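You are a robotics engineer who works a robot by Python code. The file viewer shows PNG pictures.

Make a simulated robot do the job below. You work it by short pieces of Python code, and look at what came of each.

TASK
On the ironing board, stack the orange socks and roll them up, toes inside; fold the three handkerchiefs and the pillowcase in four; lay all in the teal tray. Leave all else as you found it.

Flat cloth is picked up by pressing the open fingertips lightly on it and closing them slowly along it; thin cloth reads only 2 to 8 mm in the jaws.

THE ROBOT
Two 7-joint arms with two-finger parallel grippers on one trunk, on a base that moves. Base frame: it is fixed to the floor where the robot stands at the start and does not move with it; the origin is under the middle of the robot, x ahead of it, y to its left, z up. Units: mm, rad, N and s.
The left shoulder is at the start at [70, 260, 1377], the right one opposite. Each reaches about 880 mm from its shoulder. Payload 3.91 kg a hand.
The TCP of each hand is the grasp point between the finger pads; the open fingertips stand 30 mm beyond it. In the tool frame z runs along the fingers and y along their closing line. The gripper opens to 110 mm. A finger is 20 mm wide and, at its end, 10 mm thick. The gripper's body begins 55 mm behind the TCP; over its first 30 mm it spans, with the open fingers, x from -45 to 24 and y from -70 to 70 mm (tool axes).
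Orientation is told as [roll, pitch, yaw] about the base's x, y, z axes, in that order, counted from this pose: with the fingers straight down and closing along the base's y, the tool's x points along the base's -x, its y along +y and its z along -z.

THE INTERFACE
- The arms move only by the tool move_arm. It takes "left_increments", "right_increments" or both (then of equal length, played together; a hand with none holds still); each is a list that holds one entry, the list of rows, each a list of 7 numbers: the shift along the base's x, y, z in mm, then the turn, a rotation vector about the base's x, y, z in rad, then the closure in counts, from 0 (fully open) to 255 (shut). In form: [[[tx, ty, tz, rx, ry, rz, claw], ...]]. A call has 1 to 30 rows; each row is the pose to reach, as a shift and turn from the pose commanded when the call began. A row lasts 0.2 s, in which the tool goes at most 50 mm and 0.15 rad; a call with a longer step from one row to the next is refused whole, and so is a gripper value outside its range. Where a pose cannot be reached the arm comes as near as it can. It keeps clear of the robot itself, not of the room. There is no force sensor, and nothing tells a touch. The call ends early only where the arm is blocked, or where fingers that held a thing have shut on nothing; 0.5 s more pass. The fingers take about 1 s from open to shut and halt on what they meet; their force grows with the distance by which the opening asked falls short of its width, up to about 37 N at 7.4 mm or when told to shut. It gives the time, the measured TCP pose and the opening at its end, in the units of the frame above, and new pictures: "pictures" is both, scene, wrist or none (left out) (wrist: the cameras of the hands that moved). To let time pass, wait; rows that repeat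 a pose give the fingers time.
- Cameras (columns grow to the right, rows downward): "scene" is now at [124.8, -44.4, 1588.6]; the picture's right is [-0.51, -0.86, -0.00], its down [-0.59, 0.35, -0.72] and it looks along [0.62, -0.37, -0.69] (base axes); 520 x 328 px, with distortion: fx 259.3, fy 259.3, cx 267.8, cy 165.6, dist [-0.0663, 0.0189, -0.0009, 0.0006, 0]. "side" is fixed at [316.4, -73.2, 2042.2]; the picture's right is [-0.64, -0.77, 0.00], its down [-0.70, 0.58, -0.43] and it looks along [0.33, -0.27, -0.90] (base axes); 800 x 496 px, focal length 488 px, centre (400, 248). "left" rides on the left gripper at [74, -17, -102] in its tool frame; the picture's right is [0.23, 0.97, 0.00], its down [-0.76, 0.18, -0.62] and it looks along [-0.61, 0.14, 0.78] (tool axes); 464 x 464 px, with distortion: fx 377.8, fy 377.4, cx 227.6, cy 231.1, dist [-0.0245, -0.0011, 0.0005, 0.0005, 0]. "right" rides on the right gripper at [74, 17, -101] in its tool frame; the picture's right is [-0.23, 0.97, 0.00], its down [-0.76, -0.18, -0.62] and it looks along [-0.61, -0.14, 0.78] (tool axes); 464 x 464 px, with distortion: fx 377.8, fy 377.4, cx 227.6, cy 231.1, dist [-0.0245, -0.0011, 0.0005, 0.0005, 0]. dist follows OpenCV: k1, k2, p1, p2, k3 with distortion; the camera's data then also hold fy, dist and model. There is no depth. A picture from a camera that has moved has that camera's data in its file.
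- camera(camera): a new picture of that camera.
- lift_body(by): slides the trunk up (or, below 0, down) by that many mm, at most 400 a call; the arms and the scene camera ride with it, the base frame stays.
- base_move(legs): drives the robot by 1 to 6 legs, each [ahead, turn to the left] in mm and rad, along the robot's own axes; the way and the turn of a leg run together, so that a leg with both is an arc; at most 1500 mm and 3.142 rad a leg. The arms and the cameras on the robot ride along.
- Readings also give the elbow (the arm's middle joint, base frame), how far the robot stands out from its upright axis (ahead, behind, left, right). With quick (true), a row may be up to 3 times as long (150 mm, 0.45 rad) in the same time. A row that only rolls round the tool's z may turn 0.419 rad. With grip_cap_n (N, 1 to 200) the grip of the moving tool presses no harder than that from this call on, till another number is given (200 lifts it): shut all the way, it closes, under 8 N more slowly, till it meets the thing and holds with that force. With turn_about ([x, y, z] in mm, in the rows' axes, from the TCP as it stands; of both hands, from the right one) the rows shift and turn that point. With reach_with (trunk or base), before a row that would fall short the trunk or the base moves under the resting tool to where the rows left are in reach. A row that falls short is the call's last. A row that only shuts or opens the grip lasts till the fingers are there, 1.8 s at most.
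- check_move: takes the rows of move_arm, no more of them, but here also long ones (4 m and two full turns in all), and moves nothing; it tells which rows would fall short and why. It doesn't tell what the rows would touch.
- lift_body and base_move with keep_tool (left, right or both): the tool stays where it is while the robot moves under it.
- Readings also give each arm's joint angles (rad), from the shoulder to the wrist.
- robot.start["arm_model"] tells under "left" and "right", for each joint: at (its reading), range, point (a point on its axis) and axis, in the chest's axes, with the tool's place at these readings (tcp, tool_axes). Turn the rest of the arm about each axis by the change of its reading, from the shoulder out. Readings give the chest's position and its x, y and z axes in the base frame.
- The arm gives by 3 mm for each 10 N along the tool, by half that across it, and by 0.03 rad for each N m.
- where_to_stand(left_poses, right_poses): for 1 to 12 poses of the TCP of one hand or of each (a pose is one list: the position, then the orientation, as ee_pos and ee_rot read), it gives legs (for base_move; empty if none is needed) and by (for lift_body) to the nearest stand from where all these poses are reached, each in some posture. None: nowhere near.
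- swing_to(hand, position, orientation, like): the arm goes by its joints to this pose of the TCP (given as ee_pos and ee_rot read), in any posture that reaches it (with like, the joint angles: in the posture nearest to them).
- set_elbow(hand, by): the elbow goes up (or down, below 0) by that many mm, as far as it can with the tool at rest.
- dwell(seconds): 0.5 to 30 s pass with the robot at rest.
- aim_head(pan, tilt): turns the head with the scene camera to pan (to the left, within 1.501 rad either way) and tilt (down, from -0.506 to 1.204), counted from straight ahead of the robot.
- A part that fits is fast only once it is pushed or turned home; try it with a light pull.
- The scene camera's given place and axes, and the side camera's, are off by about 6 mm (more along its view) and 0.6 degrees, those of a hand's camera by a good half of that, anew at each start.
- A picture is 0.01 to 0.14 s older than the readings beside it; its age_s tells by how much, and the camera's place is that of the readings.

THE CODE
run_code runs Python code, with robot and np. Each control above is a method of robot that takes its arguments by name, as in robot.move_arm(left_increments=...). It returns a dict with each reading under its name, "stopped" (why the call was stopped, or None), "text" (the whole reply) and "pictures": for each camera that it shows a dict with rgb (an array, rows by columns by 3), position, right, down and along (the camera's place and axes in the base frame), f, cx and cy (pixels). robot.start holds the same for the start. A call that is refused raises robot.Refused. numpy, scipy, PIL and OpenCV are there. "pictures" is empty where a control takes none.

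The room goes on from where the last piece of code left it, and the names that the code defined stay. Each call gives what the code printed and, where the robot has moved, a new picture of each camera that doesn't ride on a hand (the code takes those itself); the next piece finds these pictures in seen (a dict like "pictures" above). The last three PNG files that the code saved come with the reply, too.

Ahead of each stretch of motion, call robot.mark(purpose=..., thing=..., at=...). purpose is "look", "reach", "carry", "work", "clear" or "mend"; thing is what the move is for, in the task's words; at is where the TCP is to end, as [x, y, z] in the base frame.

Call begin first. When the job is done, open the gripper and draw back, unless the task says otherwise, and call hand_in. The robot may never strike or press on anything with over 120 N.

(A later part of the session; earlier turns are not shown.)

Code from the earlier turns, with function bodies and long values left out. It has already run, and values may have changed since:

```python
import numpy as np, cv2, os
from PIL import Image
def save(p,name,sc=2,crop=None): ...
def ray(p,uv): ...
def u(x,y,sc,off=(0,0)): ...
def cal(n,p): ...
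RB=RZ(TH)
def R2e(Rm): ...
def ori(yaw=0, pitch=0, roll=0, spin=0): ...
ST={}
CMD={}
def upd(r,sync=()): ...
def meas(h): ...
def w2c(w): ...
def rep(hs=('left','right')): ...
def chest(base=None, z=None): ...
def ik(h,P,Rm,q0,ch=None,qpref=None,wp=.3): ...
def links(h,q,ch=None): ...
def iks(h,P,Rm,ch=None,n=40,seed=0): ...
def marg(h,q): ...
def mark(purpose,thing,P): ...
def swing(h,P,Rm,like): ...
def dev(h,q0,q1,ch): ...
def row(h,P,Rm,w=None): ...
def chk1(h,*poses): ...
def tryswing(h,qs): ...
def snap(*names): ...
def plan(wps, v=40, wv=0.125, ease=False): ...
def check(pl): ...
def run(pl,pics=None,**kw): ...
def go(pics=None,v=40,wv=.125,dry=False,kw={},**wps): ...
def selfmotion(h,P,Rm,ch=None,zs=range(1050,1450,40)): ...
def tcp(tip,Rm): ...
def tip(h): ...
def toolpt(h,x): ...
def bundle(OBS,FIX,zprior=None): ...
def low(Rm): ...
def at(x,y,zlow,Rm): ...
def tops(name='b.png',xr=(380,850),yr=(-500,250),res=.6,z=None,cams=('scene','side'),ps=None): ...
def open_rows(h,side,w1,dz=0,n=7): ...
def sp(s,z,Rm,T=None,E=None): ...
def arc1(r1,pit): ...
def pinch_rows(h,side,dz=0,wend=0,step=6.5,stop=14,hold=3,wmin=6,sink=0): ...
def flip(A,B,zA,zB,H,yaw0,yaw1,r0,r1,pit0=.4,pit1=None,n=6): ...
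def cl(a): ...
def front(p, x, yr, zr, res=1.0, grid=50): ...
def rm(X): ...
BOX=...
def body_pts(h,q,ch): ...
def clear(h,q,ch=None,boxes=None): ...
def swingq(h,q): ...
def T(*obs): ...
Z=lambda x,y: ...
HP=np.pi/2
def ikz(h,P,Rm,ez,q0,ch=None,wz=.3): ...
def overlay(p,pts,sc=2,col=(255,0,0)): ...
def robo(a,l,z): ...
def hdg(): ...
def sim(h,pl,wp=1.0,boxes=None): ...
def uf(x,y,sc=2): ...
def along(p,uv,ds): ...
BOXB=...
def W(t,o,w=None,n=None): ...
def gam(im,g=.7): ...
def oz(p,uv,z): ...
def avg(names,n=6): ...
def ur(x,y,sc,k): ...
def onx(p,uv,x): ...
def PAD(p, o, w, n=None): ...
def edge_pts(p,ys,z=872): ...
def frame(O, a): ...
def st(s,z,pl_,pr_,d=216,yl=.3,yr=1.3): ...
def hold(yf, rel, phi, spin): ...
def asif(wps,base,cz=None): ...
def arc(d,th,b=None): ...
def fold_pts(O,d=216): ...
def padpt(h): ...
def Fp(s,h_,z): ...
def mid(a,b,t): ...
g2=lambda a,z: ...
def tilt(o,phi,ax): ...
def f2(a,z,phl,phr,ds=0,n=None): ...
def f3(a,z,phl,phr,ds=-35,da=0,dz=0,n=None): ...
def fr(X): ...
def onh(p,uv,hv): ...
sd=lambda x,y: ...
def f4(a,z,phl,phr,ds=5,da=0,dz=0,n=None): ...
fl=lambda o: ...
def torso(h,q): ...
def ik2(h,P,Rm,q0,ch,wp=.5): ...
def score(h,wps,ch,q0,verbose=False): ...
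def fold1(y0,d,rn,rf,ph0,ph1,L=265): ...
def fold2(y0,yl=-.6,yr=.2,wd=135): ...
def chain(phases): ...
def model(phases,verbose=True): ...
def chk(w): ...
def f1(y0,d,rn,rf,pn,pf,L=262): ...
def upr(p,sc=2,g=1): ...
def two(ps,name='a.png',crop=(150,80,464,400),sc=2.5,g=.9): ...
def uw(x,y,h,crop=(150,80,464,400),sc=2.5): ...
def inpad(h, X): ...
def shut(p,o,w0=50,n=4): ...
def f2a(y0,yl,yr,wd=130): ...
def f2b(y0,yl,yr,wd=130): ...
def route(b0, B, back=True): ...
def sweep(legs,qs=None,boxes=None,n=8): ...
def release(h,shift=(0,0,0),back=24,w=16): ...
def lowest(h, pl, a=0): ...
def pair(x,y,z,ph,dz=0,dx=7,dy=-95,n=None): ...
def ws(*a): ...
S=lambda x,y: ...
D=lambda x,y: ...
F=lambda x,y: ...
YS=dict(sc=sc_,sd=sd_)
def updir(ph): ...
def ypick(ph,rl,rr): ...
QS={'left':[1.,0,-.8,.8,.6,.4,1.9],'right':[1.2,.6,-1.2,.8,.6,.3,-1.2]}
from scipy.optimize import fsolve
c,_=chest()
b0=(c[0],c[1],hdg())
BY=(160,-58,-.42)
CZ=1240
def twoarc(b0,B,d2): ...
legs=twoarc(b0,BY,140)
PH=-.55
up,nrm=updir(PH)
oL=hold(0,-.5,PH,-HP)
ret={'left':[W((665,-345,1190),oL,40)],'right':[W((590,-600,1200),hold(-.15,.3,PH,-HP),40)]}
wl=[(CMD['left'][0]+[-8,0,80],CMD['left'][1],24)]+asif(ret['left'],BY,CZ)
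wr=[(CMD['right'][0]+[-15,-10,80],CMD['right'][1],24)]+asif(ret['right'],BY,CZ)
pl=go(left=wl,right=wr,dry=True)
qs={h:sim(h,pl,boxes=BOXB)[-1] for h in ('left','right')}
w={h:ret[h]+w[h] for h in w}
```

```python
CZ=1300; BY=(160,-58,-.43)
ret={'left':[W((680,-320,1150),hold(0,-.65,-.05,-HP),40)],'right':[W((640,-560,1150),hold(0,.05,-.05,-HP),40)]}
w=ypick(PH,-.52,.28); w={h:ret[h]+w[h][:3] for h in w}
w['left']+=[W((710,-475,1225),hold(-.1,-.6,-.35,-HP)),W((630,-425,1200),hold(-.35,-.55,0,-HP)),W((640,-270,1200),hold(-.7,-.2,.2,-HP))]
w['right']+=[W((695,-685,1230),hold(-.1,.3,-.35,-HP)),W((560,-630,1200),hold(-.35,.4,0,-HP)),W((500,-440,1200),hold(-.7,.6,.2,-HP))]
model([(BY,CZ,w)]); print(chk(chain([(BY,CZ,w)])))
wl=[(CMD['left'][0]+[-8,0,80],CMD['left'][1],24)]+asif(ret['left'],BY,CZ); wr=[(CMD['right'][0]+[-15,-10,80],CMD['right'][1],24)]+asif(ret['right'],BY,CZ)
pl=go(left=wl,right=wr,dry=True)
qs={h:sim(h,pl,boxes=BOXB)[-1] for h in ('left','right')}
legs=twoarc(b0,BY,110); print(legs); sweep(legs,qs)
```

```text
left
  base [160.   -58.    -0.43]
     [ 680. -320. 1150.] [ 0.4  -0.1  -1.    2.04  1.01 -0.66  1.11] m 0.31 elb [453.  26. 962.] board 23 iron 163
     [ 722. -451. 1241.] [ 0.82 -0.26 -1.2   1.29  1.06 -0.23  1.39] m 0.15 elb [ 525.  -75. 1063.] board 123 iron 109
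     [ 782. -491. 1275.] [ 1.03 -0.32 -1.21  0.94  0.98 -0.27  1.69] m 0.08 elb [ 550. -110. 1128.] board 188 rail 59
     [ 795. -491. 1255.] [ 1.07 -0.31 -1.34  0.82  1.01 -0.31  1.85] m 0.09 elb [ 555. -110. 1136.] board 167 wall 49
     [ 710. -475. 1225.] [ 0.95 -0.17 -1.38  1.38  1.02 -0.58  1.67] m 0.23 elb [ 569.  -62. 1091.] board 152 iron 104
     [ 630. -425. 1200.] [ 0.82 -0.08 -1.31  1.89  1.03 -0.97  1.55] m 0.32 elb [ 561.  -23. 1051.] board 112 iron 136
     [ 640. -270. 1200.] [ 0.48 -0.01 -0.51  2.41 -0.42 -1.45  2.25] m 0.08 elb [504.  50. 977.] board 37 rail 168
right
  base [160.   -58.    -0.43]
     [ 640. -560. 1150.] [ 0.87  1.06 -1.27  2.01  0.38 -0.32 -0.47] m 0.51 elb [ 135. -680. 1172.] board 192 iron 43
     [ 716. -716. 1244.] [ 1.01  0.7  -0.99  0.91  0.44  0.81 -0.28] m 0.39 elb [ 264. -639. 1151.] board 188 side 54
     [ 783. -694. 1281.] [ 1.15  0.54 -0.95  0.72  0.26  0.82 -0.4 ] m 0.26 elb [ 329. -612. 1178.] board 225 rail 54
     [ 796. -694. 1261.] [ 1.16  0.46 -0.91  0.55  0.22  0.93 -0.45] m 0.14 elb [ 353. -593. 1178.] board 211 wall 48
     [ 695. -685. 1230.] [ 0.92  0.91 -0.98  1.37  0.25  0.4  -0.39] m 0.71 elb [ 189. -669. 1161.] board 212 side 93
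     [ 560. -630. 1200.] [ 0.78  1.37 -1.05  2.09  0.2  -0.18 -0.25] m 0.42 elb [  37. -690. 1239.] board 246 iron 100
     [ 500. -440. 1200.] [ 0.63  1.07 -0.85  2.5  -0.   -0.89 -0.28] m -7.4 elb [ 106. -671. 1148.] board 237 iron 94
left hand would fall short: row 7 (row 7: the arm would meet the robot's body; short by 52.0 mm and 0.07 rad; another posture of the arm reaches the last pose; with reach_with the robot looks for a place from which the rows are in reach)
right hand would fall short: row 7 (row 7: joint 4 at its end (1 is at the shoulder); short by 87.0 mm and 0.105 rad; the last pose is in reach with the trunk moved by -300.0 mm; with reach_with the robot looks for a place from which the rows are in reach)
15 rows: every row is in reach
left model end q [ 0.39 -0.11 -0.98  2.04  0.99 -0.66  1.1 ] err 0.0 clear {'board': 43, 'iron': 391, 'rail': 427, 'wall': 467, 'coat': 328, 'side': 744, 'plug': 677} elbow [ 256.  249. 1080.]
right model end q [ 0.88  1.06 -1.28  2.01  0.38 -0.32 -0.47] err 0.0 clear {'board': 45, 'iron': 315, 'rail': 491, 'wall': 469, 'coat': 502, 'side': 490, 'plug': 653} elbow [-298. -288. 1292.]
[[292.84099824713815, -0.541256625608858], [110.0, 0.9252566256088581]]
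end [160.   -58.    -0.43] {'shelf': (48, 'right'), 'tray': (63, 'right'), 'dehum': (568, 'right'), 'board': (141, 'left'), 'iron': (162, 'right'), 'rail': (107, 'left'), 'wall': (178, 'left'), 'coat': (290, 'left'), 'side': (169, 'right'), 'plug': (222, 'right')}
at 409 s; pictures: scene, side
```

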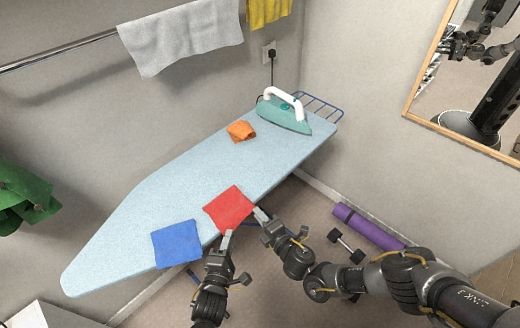

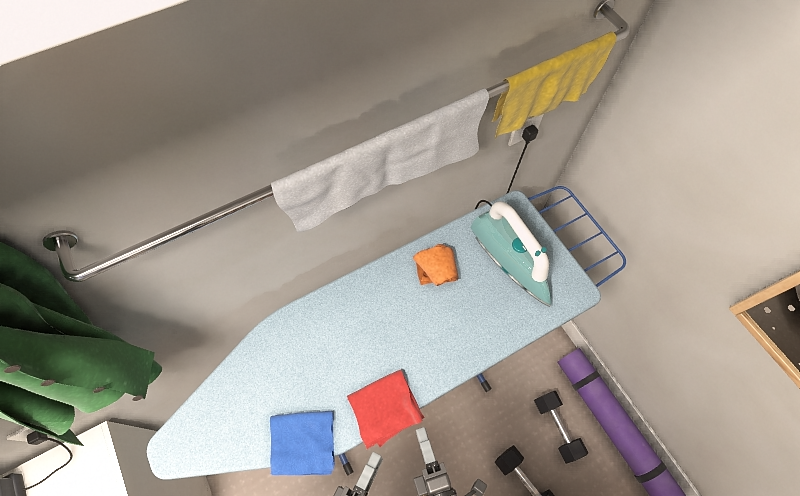

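```python
ret={'left':[W((685,-350,1190),hold(0,-.65,-.1,-HP),40)],'right':[W((645,-590,1185),hold(0,.05,-.1,-HP),40)]}
w=ypick(PH,-.52,.28); w={h:ret[h]+w[h][:3] for h in w}
w['left']+=[W((700,-475,1290),hold(-.1,-.6,-.3,-HP)),W((605,-440,1315),hold(-.3,-.6,0,-HP))]
w['right']+=[W((680,-685,1290),hold(-.1,.3,-.3,-HP)),W((545,-650,1315),hold(-.3,.35,0,-HP))]
model([(BY,CZ,w)]); print(chk(chain([(BY,CZ,w)])))
def threeleg(b0,B,d1,d3):
    def lg(p): return [[float(d1),float(p[1])],[float(p[0]),0.],[float(d3),float(B[2]-b0[2]-p[1])]]
    def f(p):
        b=b0
        for d,t in lg(p): b=arc(d,t,b)
        return np.array(b[:2])-B[:2]
    return lg(fsolve(f,[np.hypot(B[0]-b0[0],B[1]-b0[1])*np.sign(d1+d3)-d1-d3,-.1]))
legs=threeleg(b0,BY,70,60); print(legs)
wl=[(CMD['left'][0]+[-8,0,80],CMD['left'][1],24)]+asif(ret['left'],BY,CZ); wr=[(CMD['right'][0]+[-15,-10,80],CMD['right'][1],24)]+asif(ret['right'],BY,CZ)
pl=go(left=wl,right=wr,dry=True)
qs={h:sim(h,pl,boxes={**BOX,**BOXB})[-1] for h in ('left','right')}; sweep(legs,qs)
```

```text
left
  base [160.   -58.    -0.43]
     [ 685. -350. 1190.] [ 0.52 -0.15 -1.02  1.96  1.06 -0.69  1.08] m 0.25 elb [477. -10. 987.] board 48 rail 164
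     [ 722. -451. 1241.] [ 0.81 -0.26 -1.19  1.29  1.05 -0.23  1.39] m 0.14 elb [ 524.  -75. 1062.] board 122 iron 109
     [ 782. -491. 1275.] [ 1.02 -0.32 -1.19  0.94  0.97 -0.26  1.67] m 0.08 elb [ 548. -110. 1127.] board 187 rail 59
     [ 795. -491. 1255.] [ 1.06 -0.31 -1.33  0.82  1.01 -0.31  1.85] m 0.09 elb [ 555. -110. 1136.] board 168 wall 49
     [ 700. -475. 1290.] [ 1.08 -0.19 -1.37  1.48  1.06 -0.8   1.62] m 0.21 elb [ 587.  -78. 1134.] board 195 rail 86
     [ 605. -440. 1315.] [ 1.52 -0.06 -1.69  1.91  1.03 -1.46  2.2 ] m 0.08 elb [ 650.  -56. 1276.] board 316 rail 92
right
  base [160.   -58.    -0.43]
     [ 645. -590. 1185.] [ 0.94  1.1  -1.26  1.95  0.35 -0.25 -0.4 ] m 0.56 elb [ 132. -686. 1190.] board 222 iron 73
     [ 716. -716. 1244.] [ 1.01  0.71 -1.    0.9   0.45  0.81 -0.27] m 0.39 elb [ 264. -640. 1152.] board 188 side 54
     [ 783. -694. 1281.] [ 1.15  0.54 -0.98  0.71  0.31  0.82 -0.36] m 0.25 elb [ 330. -612. 1179.] board 223 rail 54
     [ 796. -694. 1261.] [ 1.16  0.46 -0.93  0.54  0.25  0.93 -0.43] m 0.14 elb [ 354. -592. 1178.] board 210 wall 48
     [ 680. -685. 1290.] [ 1.6   1.03 -1.99  1.46  0.7   0.18  0.02] m 0.57 elb [ 186. -696. 1293.] board 277 side 94
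     [ 545. -650. 1315.] [ 1.71  1.49 -1.66  2.11 -0.04 -0.14  0.04] m 0.4 elb [  16. -690. 1306.] board 361 side 149
every row is in reach
[[70.0, -0.2950540199815745], [268.35280363727094, 0.0], [60.0, 0.6790540199815746]]
16 rows: every row is in reach
left model end q [ 0.51 -0.16 -1.01  1.96  1.04 -0.68  1.08] err 0.0 clear {'shelf': 647, 'tray': 663, 'dehum': 781, 'board': 43, 'iron': 394, 'rail': 427, 'wall': 467, 'coat': 328, 'side': 714, 'plug': 669} elbow [ 265.  207. 1105.]
right model end q [ 0.93  1.09 -1.24  1.95  0.34 -0.25 -0.4 ] err 0.0 clear {'shelf': 164, 'tray': 178, 'dehum': 552, 'board': 45, 'iron': 315, 'rail': 487, 'wall': 470, 'coat': 502, 'side': 460, 'plug': 649} elbow [-303. -291. 1308.]
end [160.   -58.    -0.43] {'shelf': (51, 'right'), 'tray': (63, 'right'), 'dehum': (538, 'right'), 'board': (166, 'left'), 'iron': (192, 'right'), 'rail': (86, 'left'), 'wall': (171, 'left'), 'coat': (293, 'left'), 'side': (140, 'right'), 'plug': (232, 'right')}
at 409 s; pictures: scene, side
```

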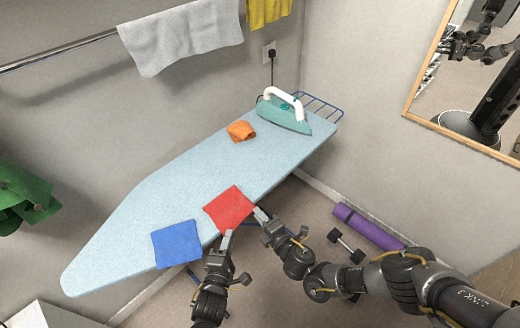

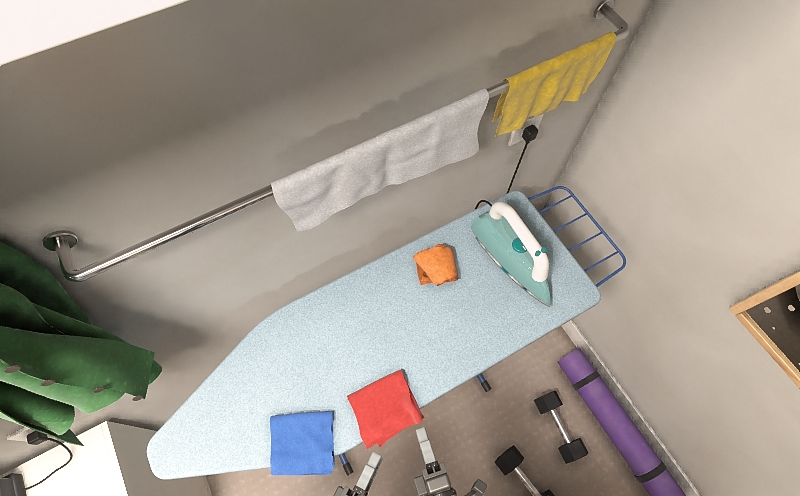

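```python
mark('reach','yellow handkerchief',(760,-695,1265))
go(left=wl,right=wr); sweep(legs); print(ST['stands out'])
print([clear(h,np.array(ST[h+'_joint angles']),chest(BY,CZ),BOXB) for h in ('left','right')])
```

```text
left pos [ 319.6 -159.2 1308.8] err [-0.8  2.1  1.5] rot err [-0.001  0.005 -0.   ] w 40.3 q [ 0.51 -0.17 -1.    1.97  1.04 -0.69  1.07] elbow [ 263.  208. 1105.]
right pos [ 180.4 -383.5 1302.2] err [-0.   1.3  0.5] rot err [-0.003  0.005  0.003] w 40.7 q [ 1.41  1.09 -1.94  1.94  0.63 -0.29 -0.3 ] elbow [-284. -312. 1377.]
t 413.3 stopped None chest z 1420.0
end [160.   -58.    -0.43] {'shelf': (94, 'right'), 'tray': (87, 'right'), 'dehum': (541, 'right'), 'board': (166, 'left'), 'iron': (193, 'right'), 'rail': (86, 'left'), 'wall': (173, 'left'), 'coat': (293, 'left'), 'side': (140, 'right'), 'plug': (232, 'right')}
[670.0, 280.0, 330.0, 660.0]
[{'board': 46, 'iron': 166, 'rail': 163, 'wall': 173, 'coat': 293, 'side': 551, 'plug': 311}, {'board': 222, 'iron': 73, 'rail': 192, 'wall': 212, 'coat': 780, 'side': 151, 'plug': 172}]
at 413 s; pictures: scene, side
```

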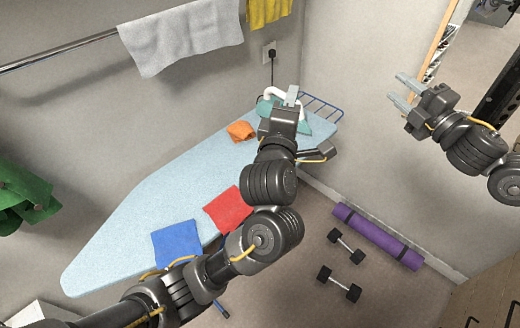

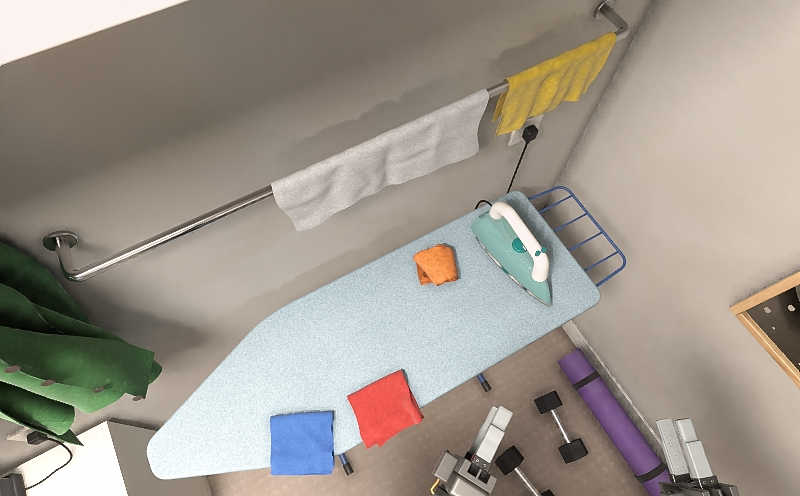

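```python
upd(robot.base_move(legs=legs),('left','right')); print(chest()[0],hdg(),tip('left'),tip('right'),ST['stopped'])
ps=avg(('scene','side'),3); sc_,sd_=cal('scene',ps['scene']),cal('side',ps['side'])
w=ypick(PH,-.52,.28); c,_=chest(); b1=(c[0],c[1],hdg())
pre={h:asif([PAD(np.array(g)+17*up-90*o[:,2]-5*nrm,o,58)],b1,1300) for h,g,o in (('left',(781,-491,1245),hold(0,-.52,PH,-HP)),('right',(782,-694,1251),hold(0,.28,PH,-HP)))}
pl=go(**pre,dry=True); sim('left',pl,boxes=BOXB); sim('right',pl,boxes=BOXB)
save(sc_,'a.png',5,(220,0,440,140))
```

```text
[ 159.4601  -59.3023 1420.    ] -0.433 [ 680.052  -353.6755 1310.8187] [ 639.4991 -593.6713 1305.4308] None
5 rows: every row is in reach
left model end q [ 0.78 -0.24 -1.19  1.32  1.06 -0.21  1.36] err 0.0 clear {'board': 179, 'iron': 183, 'rail': 49, 'wall': 127, 'coat': 290, 'side': 438, 'plug': 290} elbow [ 520.  -71. 1173.]
right model end q [ 1.08  0.69 -1.28  0.78  0.8   0.76  0.01] err 0.0 clear {'board': 282, 'iron': 167, 'rail': 53, 'wall': 134, 'coat': 781, 'side': 52, 'plug': 203} elbow [ 276. -639. 1281.]
at 419 s; pictures: scene, side, a.png
```

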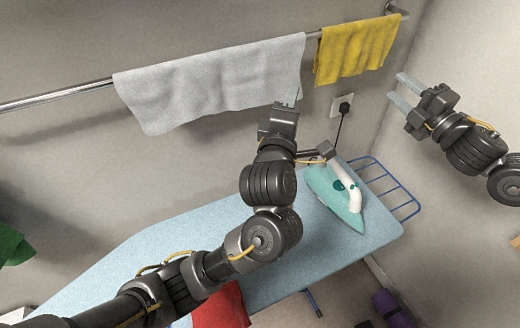

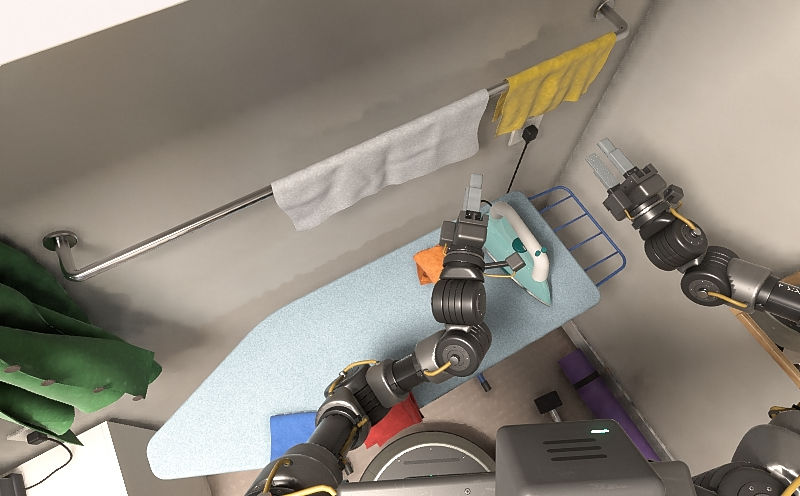

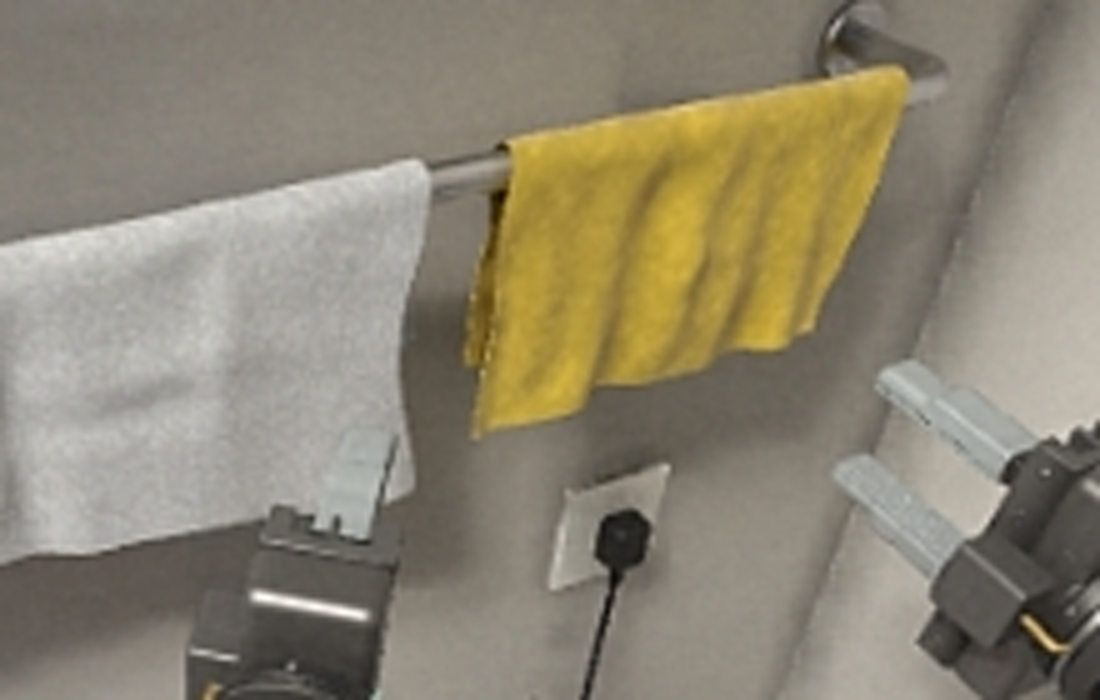

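```python
mark('reach','yellow handkerchief',(760,-695,1265))
go(**pre,v=30)
upd(robot.lift_body(by=-120),('left','right')); rep()
ps=avg(('scene','side','left','right'),3); sc_,sd_,L_,R_=[cal(n,ps[n]) for n in ('scene','side','left','right')]
Image.fromarray(upr(ps['left'])).save('a.png'); Image.fromarray(upr(ps['right'])).save('b.png'); save(sc_,'c.png',6,(280,0,440,110))
```

```text
left pos [ 696.8 -431.7 1338.9] err [ 2.6 -0.3 -1. ] rot err [-0.003  0.004 -0.001] w 58.5 q [ 0.74 -0.26 -1.09  1.34  0.98 -0.16  1.32] elbow [ 506.  -72. 1164.]
right pos [ 687.  -728.1 1339.2] err [ 1.4 -1.  -0.9] rot err [-0.003  0.005 -0.001] w 57.7 q [ 1.14  0.63 -1.47  0.62  1.01  0.72  0.22] elbow [ 296. -629. 1286.]
t 421.9 stopped None chest z 1419.8
left pos [ 695.9 -431.  1219.3] err [0. 0. 0.] rot err [0. 0. 0.] w 58.5 q [ 0.74 -0.26 -1.1   1.34  0.98 -0.16  1.32] elbow [ 506.  -72. 1043.]
right pos [ 687.2 -727.9 1220. ] err [0. 0. 0.] rot err [0. 0. 0.] w 57.7 q [ 1.14  0.63 -1.47  0.63  1.01  0.71  0.22] elbow [ 296. -629. 1166.]
t 424.0 stopped None chest z 1299.3
at 424 s; pictures: scene, side, a.png, b.png, c.png
```

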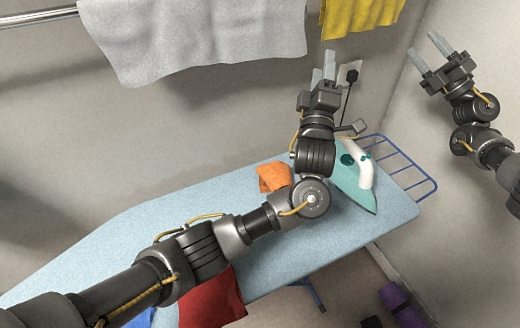

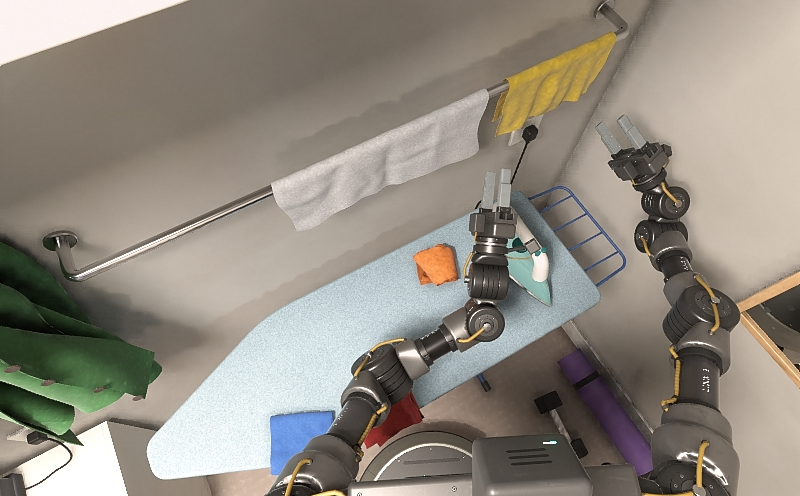

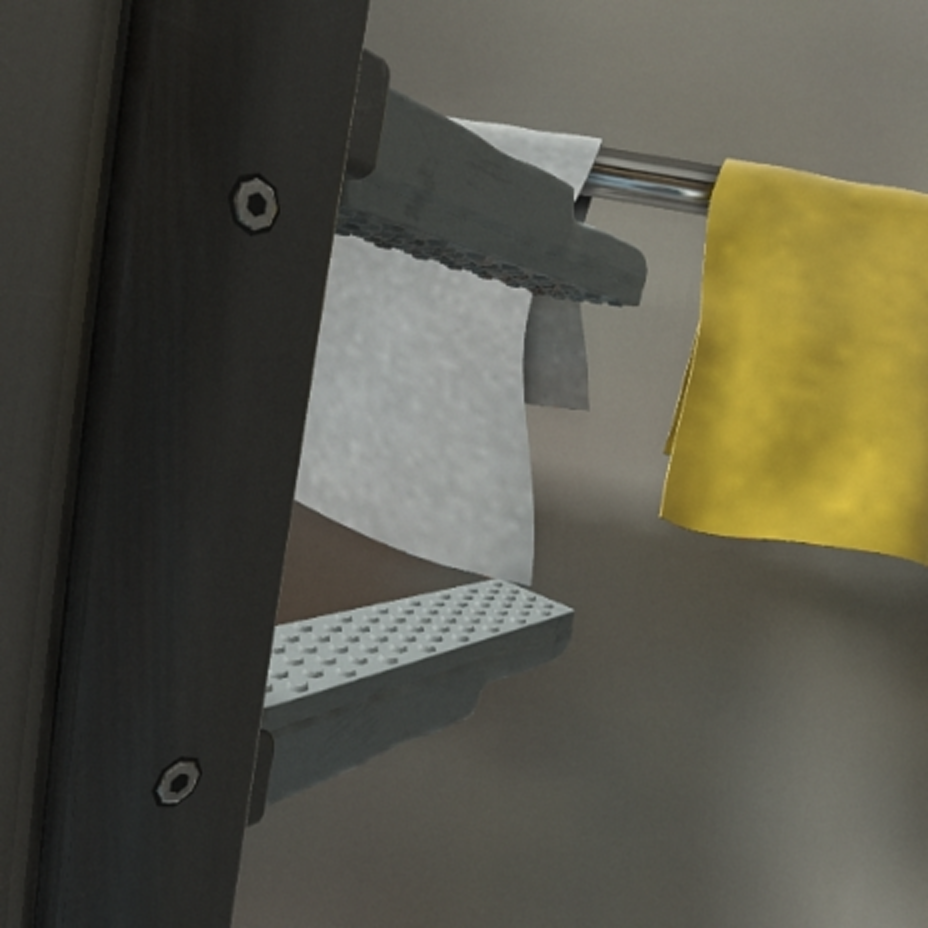

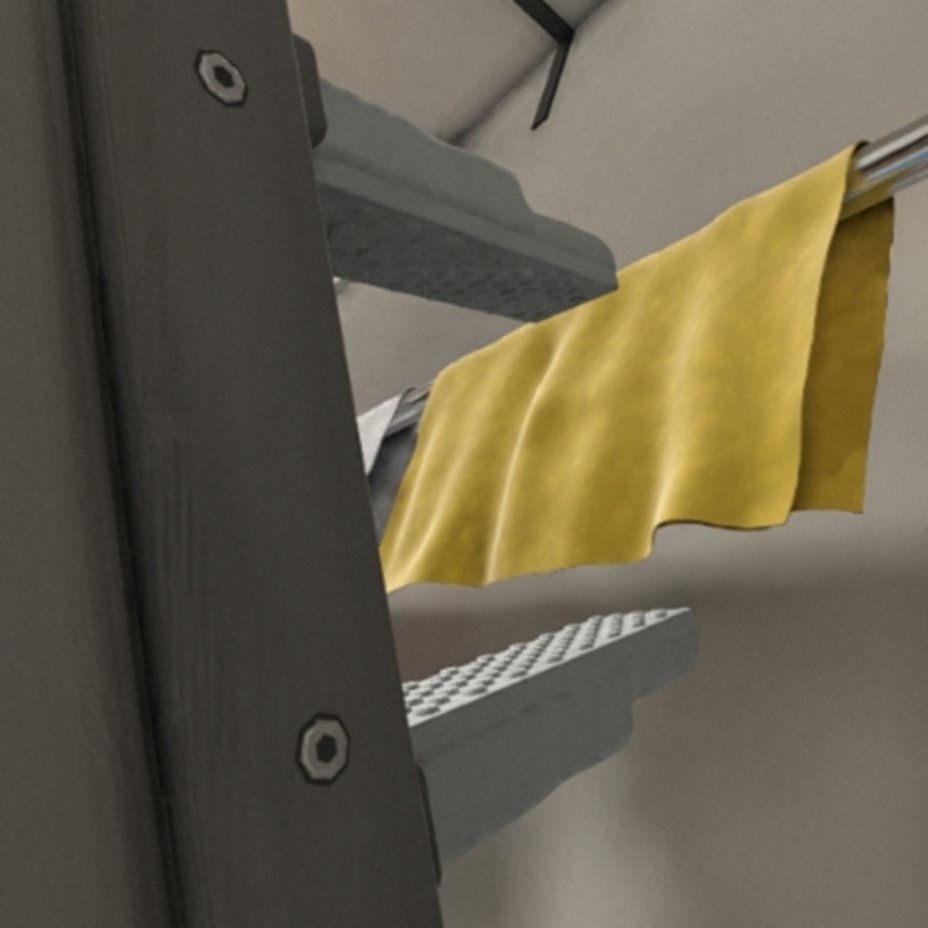

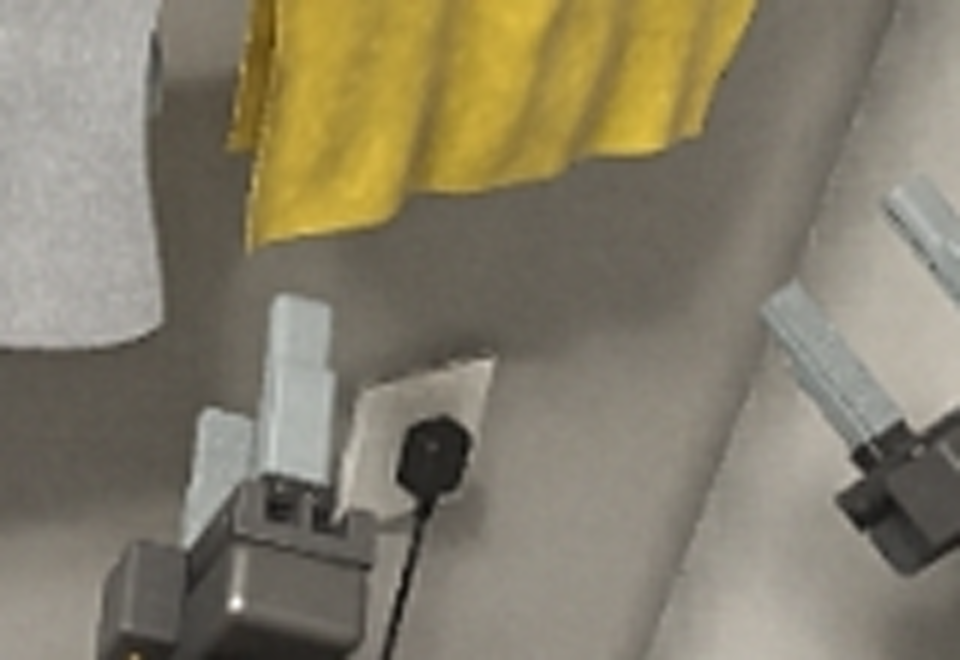

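```python
S=lambda x,y:(sc_,u(x,y,6,(280,0))); D=lambda x,y:(YS['sd'],u(x,y,5,(440,0))); Lc=lambda x,y:(L_,ur(x,y,2,-1)); Rc=lambda x,y:(R_,ur(x,y,2,-1))
print('left',T(Lc(659,516),D(276,688)),T(Lc(659,516),S(247,256)))
print('right',T(Rc(786,524),D(729,464)),T(Rc(786,524),S(702,133)))
print('bulge',T(Rc(655,528),D(692,504)),T(Rc(650,556),D(692,504)),T(Rc(655,528),S(665,152)))
print('back right',[onx(*Rc(863,513),x).round() for x in (795,800,805,810)])
print('hem near right',[onx(*Rc(750,529),x).round() for x in (785,790)],[onx(*Rc(700,522),x).round() for x in (785,790)])
print('hem near left',[onx(*Lc(720,535),x).round() for x in (780,785)],T(Lc(720,535),S(290,240)))
print('white',T(Lc(532,585),D(196,748)),T(Lc(532,585),S(163,328)),'back',[onx(*Lc(590,410),x).round() for x in (795,805)])
```

```text
left (array([ 780.7, -474.7, 1249.5]), [0.3, 0.3]) (array([ 775.9, -472.3, 1246.3]), [1.7, 1.7])
right (array([ 785.5, -703.8, 1255.4]), [0.3, 0.3]) (array([ 785. , -704.3, 1255.1]), [0.2, 0.2])
bulge (array([ 773.4, -673.1, 1255.6]), [2.5, 2.5]) (array([ 774.8, -674.4, 1249.5]), [5.5, 5.5]) (array([ 772.9, -671.6, 1254.9]), [1.0, 1.0])
back right [array([ 795., -719., 1261.]), array([ 800., -716., 1263.]), array([ 805., -713., 1266.]), array([ 810., -710., 1269.])]
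hem near right [array([ 785., -694., 1256.]), array([ 790., -690., 1258.])] [array([ 785., -676., 1260.]), array([ 790., -672., 1263.])]
hem near left [array([ 780., -491., 1247.]), array([ 785., -492., 1249.])] (array([ 778.7, -491.2, 1247.1]), [0.4, 0.4])
white (array([ 785.4, -444.3, 1223.6]), [0.2, 0.2]) (array([ 783. , -442.5, 1221.3]), [2.3, 2.3]) back [array([ 795., -450., 1285.]), array([ 805., -450., 1291.])]
at 424 s; pictures: none, as the robot has not moved
```

```python
oL=hold(0,-.52,PH,-HP); oR=hold(0,.28,PH,-HP)
gL=np.array([779.5,-488.5,1247.5])+16*up; gR=np.array([784.5,-693,1255.5])+14*up
wl=[PAD(gL-30*oL[:,2]-5*nrm,oL,56,2),PAD(gL-1.5*nrm,oL,52,2)]; wr=[PAD(gR-30*oR[:,2]-5*nrm,oR,56),PAD(gR-1.5*nrm,oR,52)]
pl=go(left=wl+shut(gL-nrm,oL,n=3),right=wr+shut(gR-nrm,oR,n=3),dry=True); sim('left',pl,boxes=BOXB); sim('right',pl,boxes=BOXB)
mark('reach','yellow handkerchief',gR-30*oR[:,2])
go(left=wl,right=wr)
ps=avg(('left','right'),2); two(ps)
```

```text
10 rows: every row is in reach
left model end q [ 1.08 -0.28 -1.4   0.86  1.04 -0.37  1.87] err 0.0 clear {'board': 132, 'iron': 91, 'rail': 58, 'wall': 50, 'coat': 292, 'side': 396, 'plug': 180} elbow [ 563. -107. 1138.]
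right model end q [ 1.19  0.43 -1.04  0.48  0.43  0.93 -0.26] err 0.0 clear {'board': 177, 'iron': 81, 'rail': 51, 'wall': 47, 'coat': 781, 'side': 61, 'plug': 77} elbow [ 361. -587. 1182.]
left pos [ 758.6 -473.5 1262.4] err [ 0.5  0.1 -0.7] rot err [ 0.002 -0.001 -0.001] w 52.5 q [ 0.93 -0.34 -0.99  1.02  0.86 -0.14  1.5 ] elbow [ 530. -111. 1105.]
right pos [ 758.8 -701.5 1268.6] err [-0.3 -0.2 -0. ] rot err [0.002 0.001 0.002] w 51.8 q [ 1.25  0.44 -1.36  0.42  0.82  0.8   0.14] elbow [ 363. -589. 1192.]
t 426.0 stopped None chest z 1299.7
at 426 s; pictures: scene, side, a.png
```

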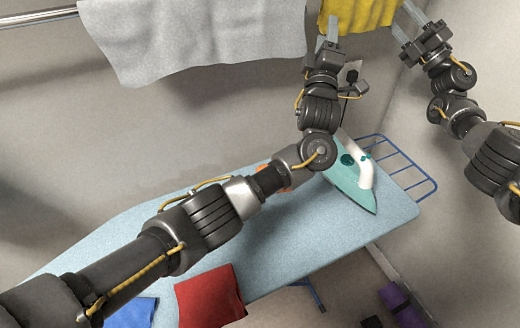

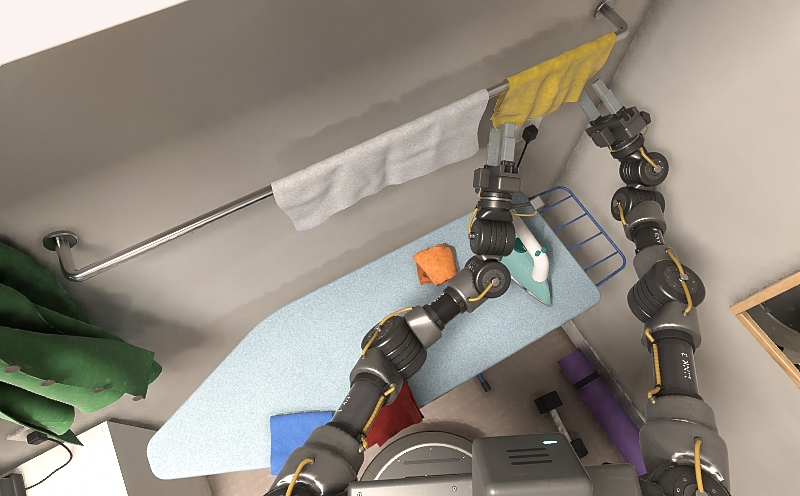

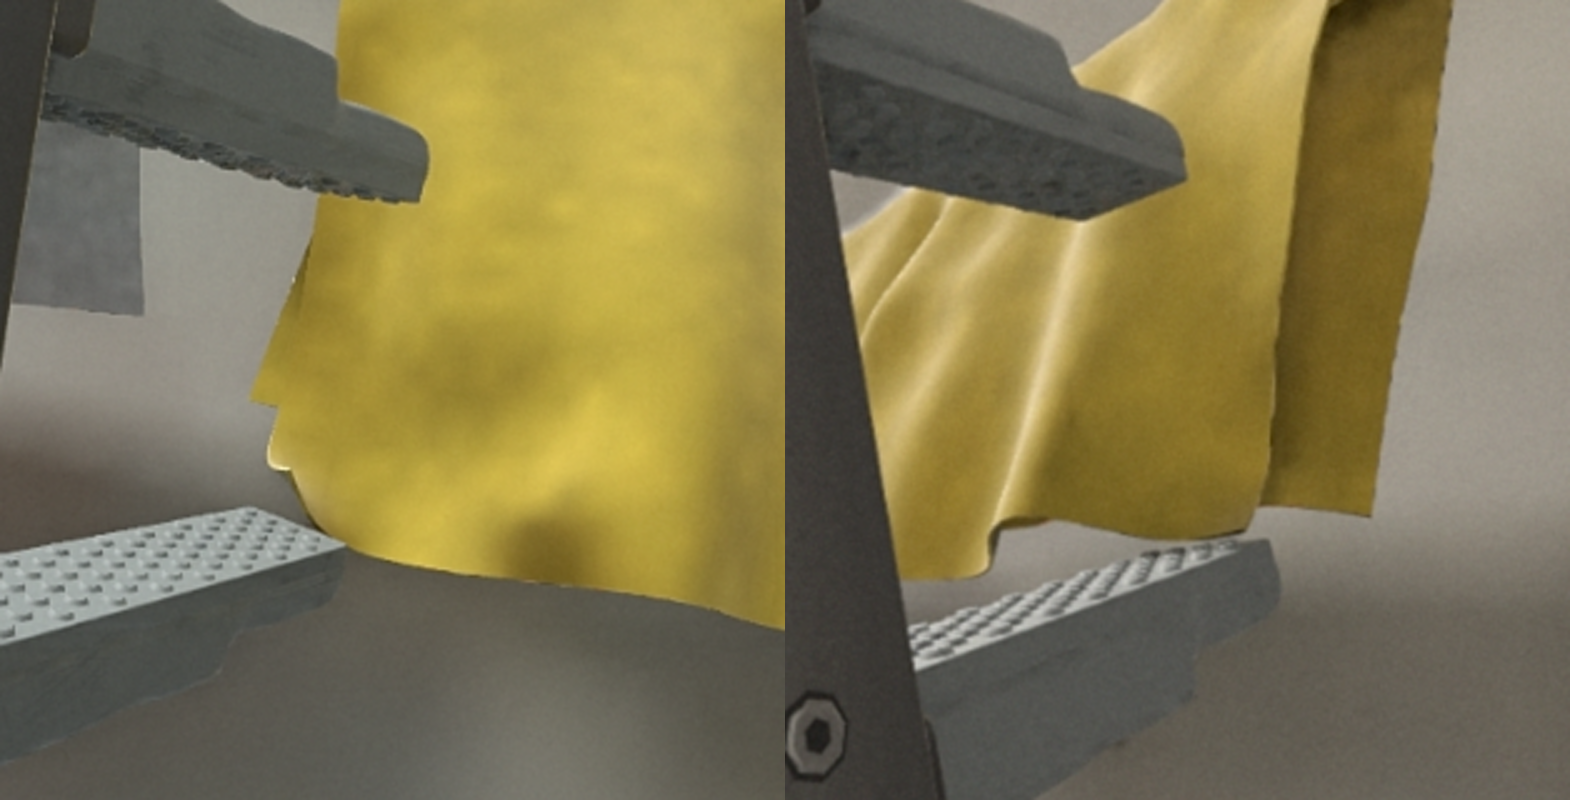

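```python
p3=avg(('scene','side'),3); L2,R2=cal('left',ps['left']),cal('right',ps['right']); s3,d3=cal('scene',p3['scene']),cal('side',p3['side'])
save(d3,'b.png',8,(470,20,640,160))
def onpad(h,p,uv,hgt=0):
    P,o=meas(h); d=o[:,1] if o[2,1]<0 else -o[:,1]; q=P+30*o[:,2]+d*(ST[h+'_gripper_width']/2-hgt)
    a,v=ray(p,uv); a=RB.T@a; v=RB.T@v; X=a+v*((q-a)@d)/(v@d); return inpad(h,X)
for xy in ((1248,530),(1190,540)):
    print(xy,[onpad('right',R2,uw(*xy,'right'),g) for g in (0,1.5,3,5)])
for xy in ((345,548),(320,525),(270,465),(251,508)):
    print(xy,[onpad('left',L2,uw(*xy,'left'),g) for g in (0,2,5,10)])
X,e=T((R2,uw(1248,530,'right')),(R_,ur(786,524,2,-1))); print(X,e,inpad('right',X))
X,e=T((R2,uw(1371,517,'right')),(R_,ur(863,513,2,-1))); print('back',X,e,inpad('right',X))
```

```text
(1248, 530) [array([-7.6, -1.7,  0. ]), array([ 10.8, -10.2,   1.5]), array([ 29.2, -18.6,   3. ]), array([ 53.7, -29.9,   5. ])]
(1190, 540) [array([-4.1,  6.3,  0. ]), array([13.8, -3.3,  1.5]), array([ 31.7, -12.8,   3. ]), array([ 55.6, -25.6,   5. ])]
(345, 548) [array([ 0.3, -9.5, -0. ]), array([  6. , -12.4,   2. ]), array([ 14.6, -16.9,   5. ]), array([ 29. , -24.4,  10. ])]
(320, 525) [array([-5.7, -1. ,  0. ]), array([ 0.3, -4.3,  2. ]), array([ 9.3, -9.4,  5. ]), array([ 24.4, -17.8,  10. ])]
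(270, 465) [array([-29.6,  26.5,  -0. ]), array([-22.5,  21.9,   2. ]), array([-11.9,  15. ,   5. ]), array([ 5.8,  3.5, 10. ])]
(251, 508) [array([-0.6,  9.8, -0. ]), array([5.2, 5.9, 2. ]), array([13.8,  0.2,  5. ]), array([28.3, -9.5, 10. ])]
[ 809.  -687.2 1268.6] [0.2, 0.2] [-15.1   1.9  -0.3]
back [ 804.4 -713.1 1265.8] [0.1, 0.1] [ -2.7 -21.5  -0.3]
at 426 s; pictures: b.png
```

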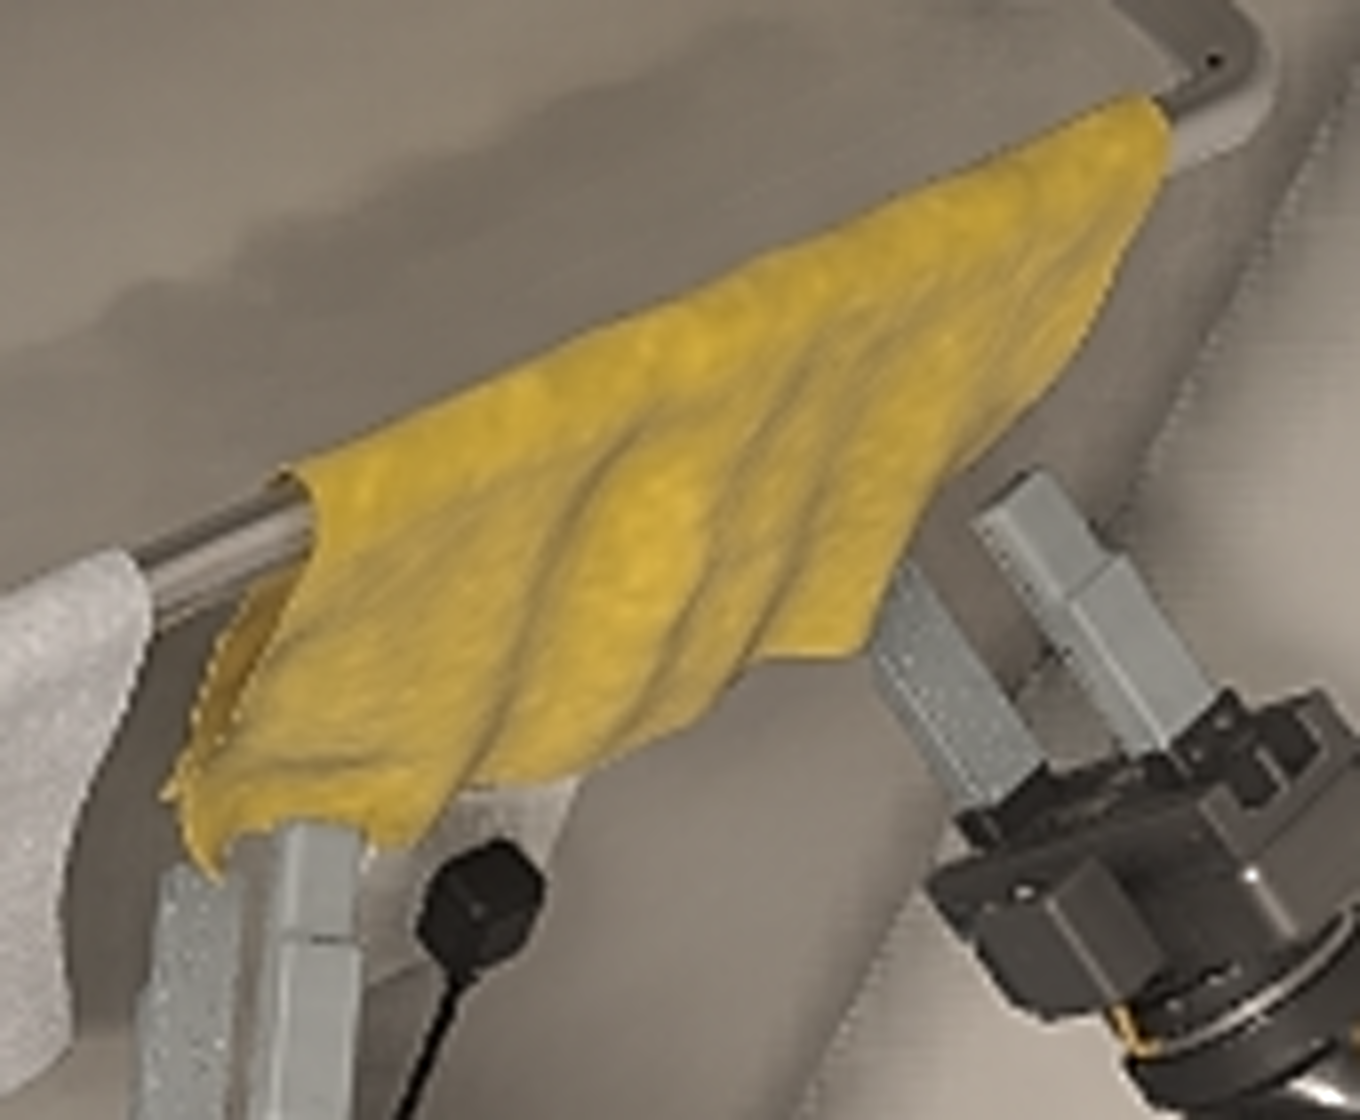

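```python
mark('mend','yellow handkerchief',gR-30*oR[:,2])
dz=np.array([-2,0,-12.])
go(left=[PAD(gL+dz,oL,52,3)],right=[PAD(gR+dz,oR,52,3)])
ps=avg(('left','right','side'),2); two(ps); save(ps['side'],'b.png',6,(470,20,640,160))
```

```text
left pos [ 754.1 -473.6 1253.7] err [-1.2 -0.   1.3] rot err [ 0.002 -0.001 -0.001] w 52.5 q [ 0.94 -0.33 -1.06  1.    0.91 -0.17  1.55] elbow [ 532. -109. 1106.]
right pos [ 756.  -701.2 1258. ] err [-0.3  0.1  0.1] rot err [0.004 0.001 0.002] w 51.8 q [ 1.22  0.43 -1.33  0.41  0.82  0.82  0.13] elbow [ 362. -586. 1187.]
t 427.7 stopped None chest z 1300.9
at 428 s; pictures: scene, side, a.png, b.png
```

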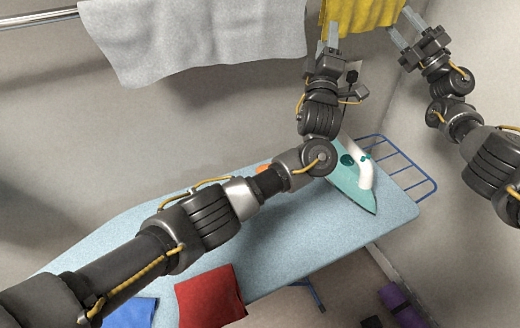

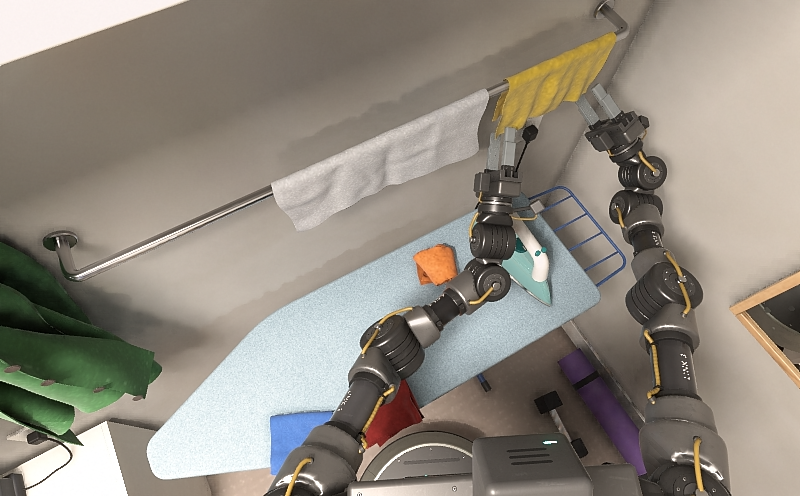

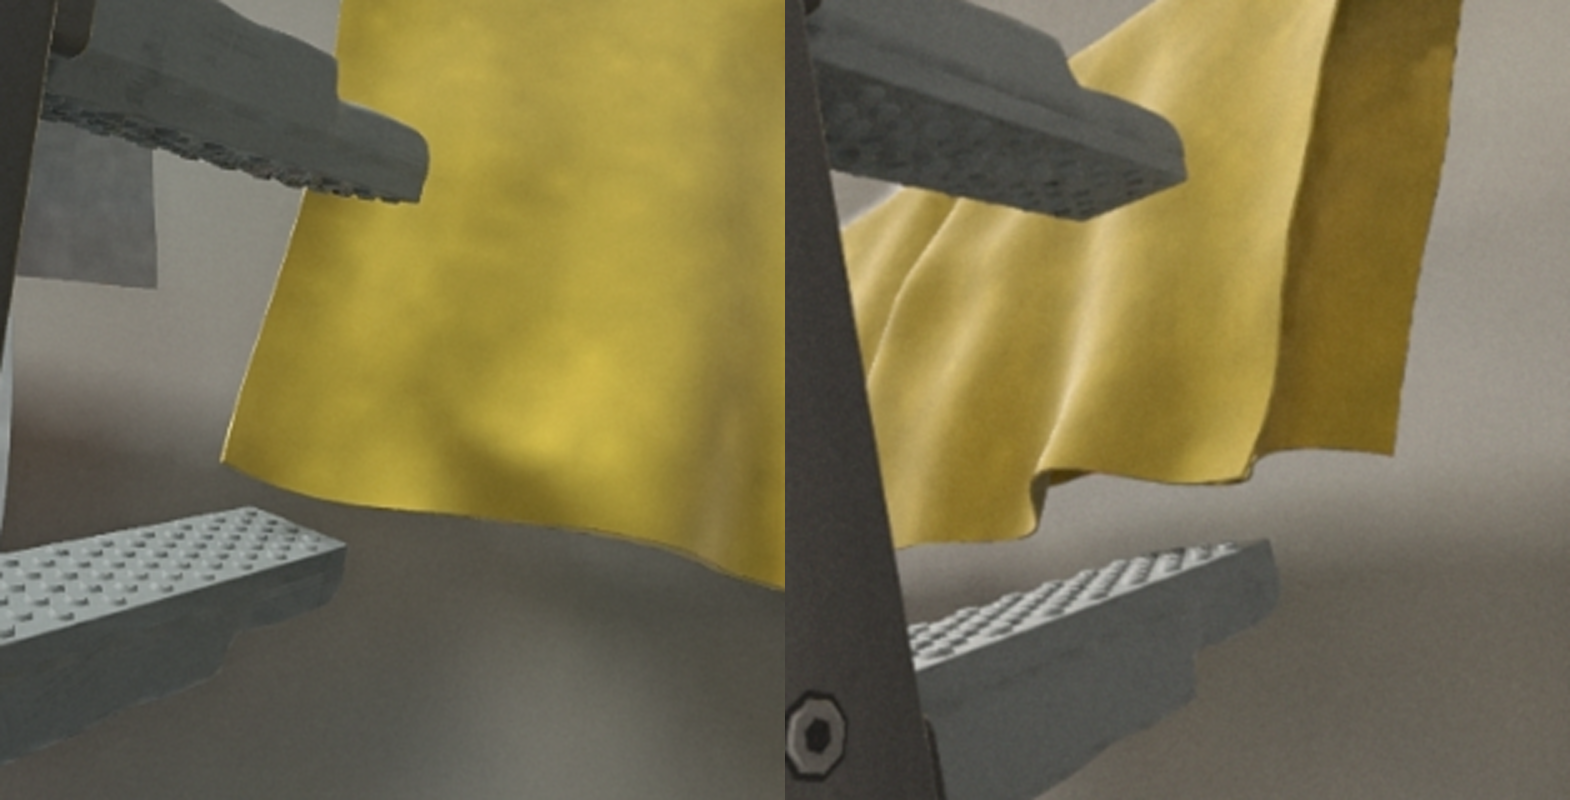

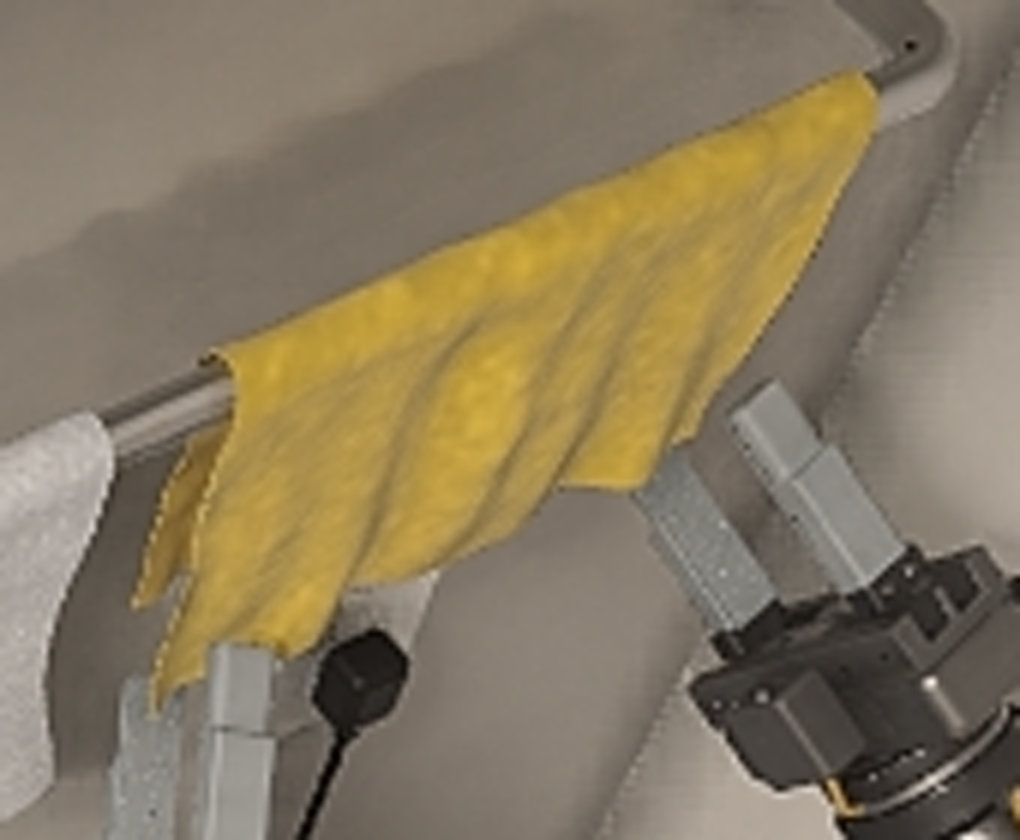

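```python
ps=avg(('left','right','side'),2); L2,R2,d3=[cal(n,ps[n]) for n in ('left','right','side')]; two(ps); D=lambda x,y:(d3,u(x,y,6,(470,20)))
X,e=T((L2,uw(221,461,'left')),D(153,714)); print(X,e,inpad('left',X))
X,e=T((L2,uw(221,461,'left')),D(153,714),(L_,ur(659,516,2,-1))); print(X,e,inpad('left',X))
X,e=T((R2,uw(1250,478,'right')),D(697,438)); print(X,e,inpad('right',X))
X,e=T((R2,uw(1250,478,'right')),D(697,438),(R_,ur(786,524,2,-1))); print(X,e,inpad('right',X))
```

```text
[ 778.  -474.7 1248.8] [0.6, 0.6] [14.   7.9  9.6]
[ 778.2 -474.5 1248.7] [0.9, 0.3, 0.6] [14.   8.1  9.4]
[ 785.4 -705.2 1254.7] [0.7, 0.7] [  8.7 -10.4   7.8]
[ 785.2 -704.8 1255.1] [0.9, 0.6, 0.5] [  8.5 -10.    8.2]
at 428 s; pictures: a.png
```

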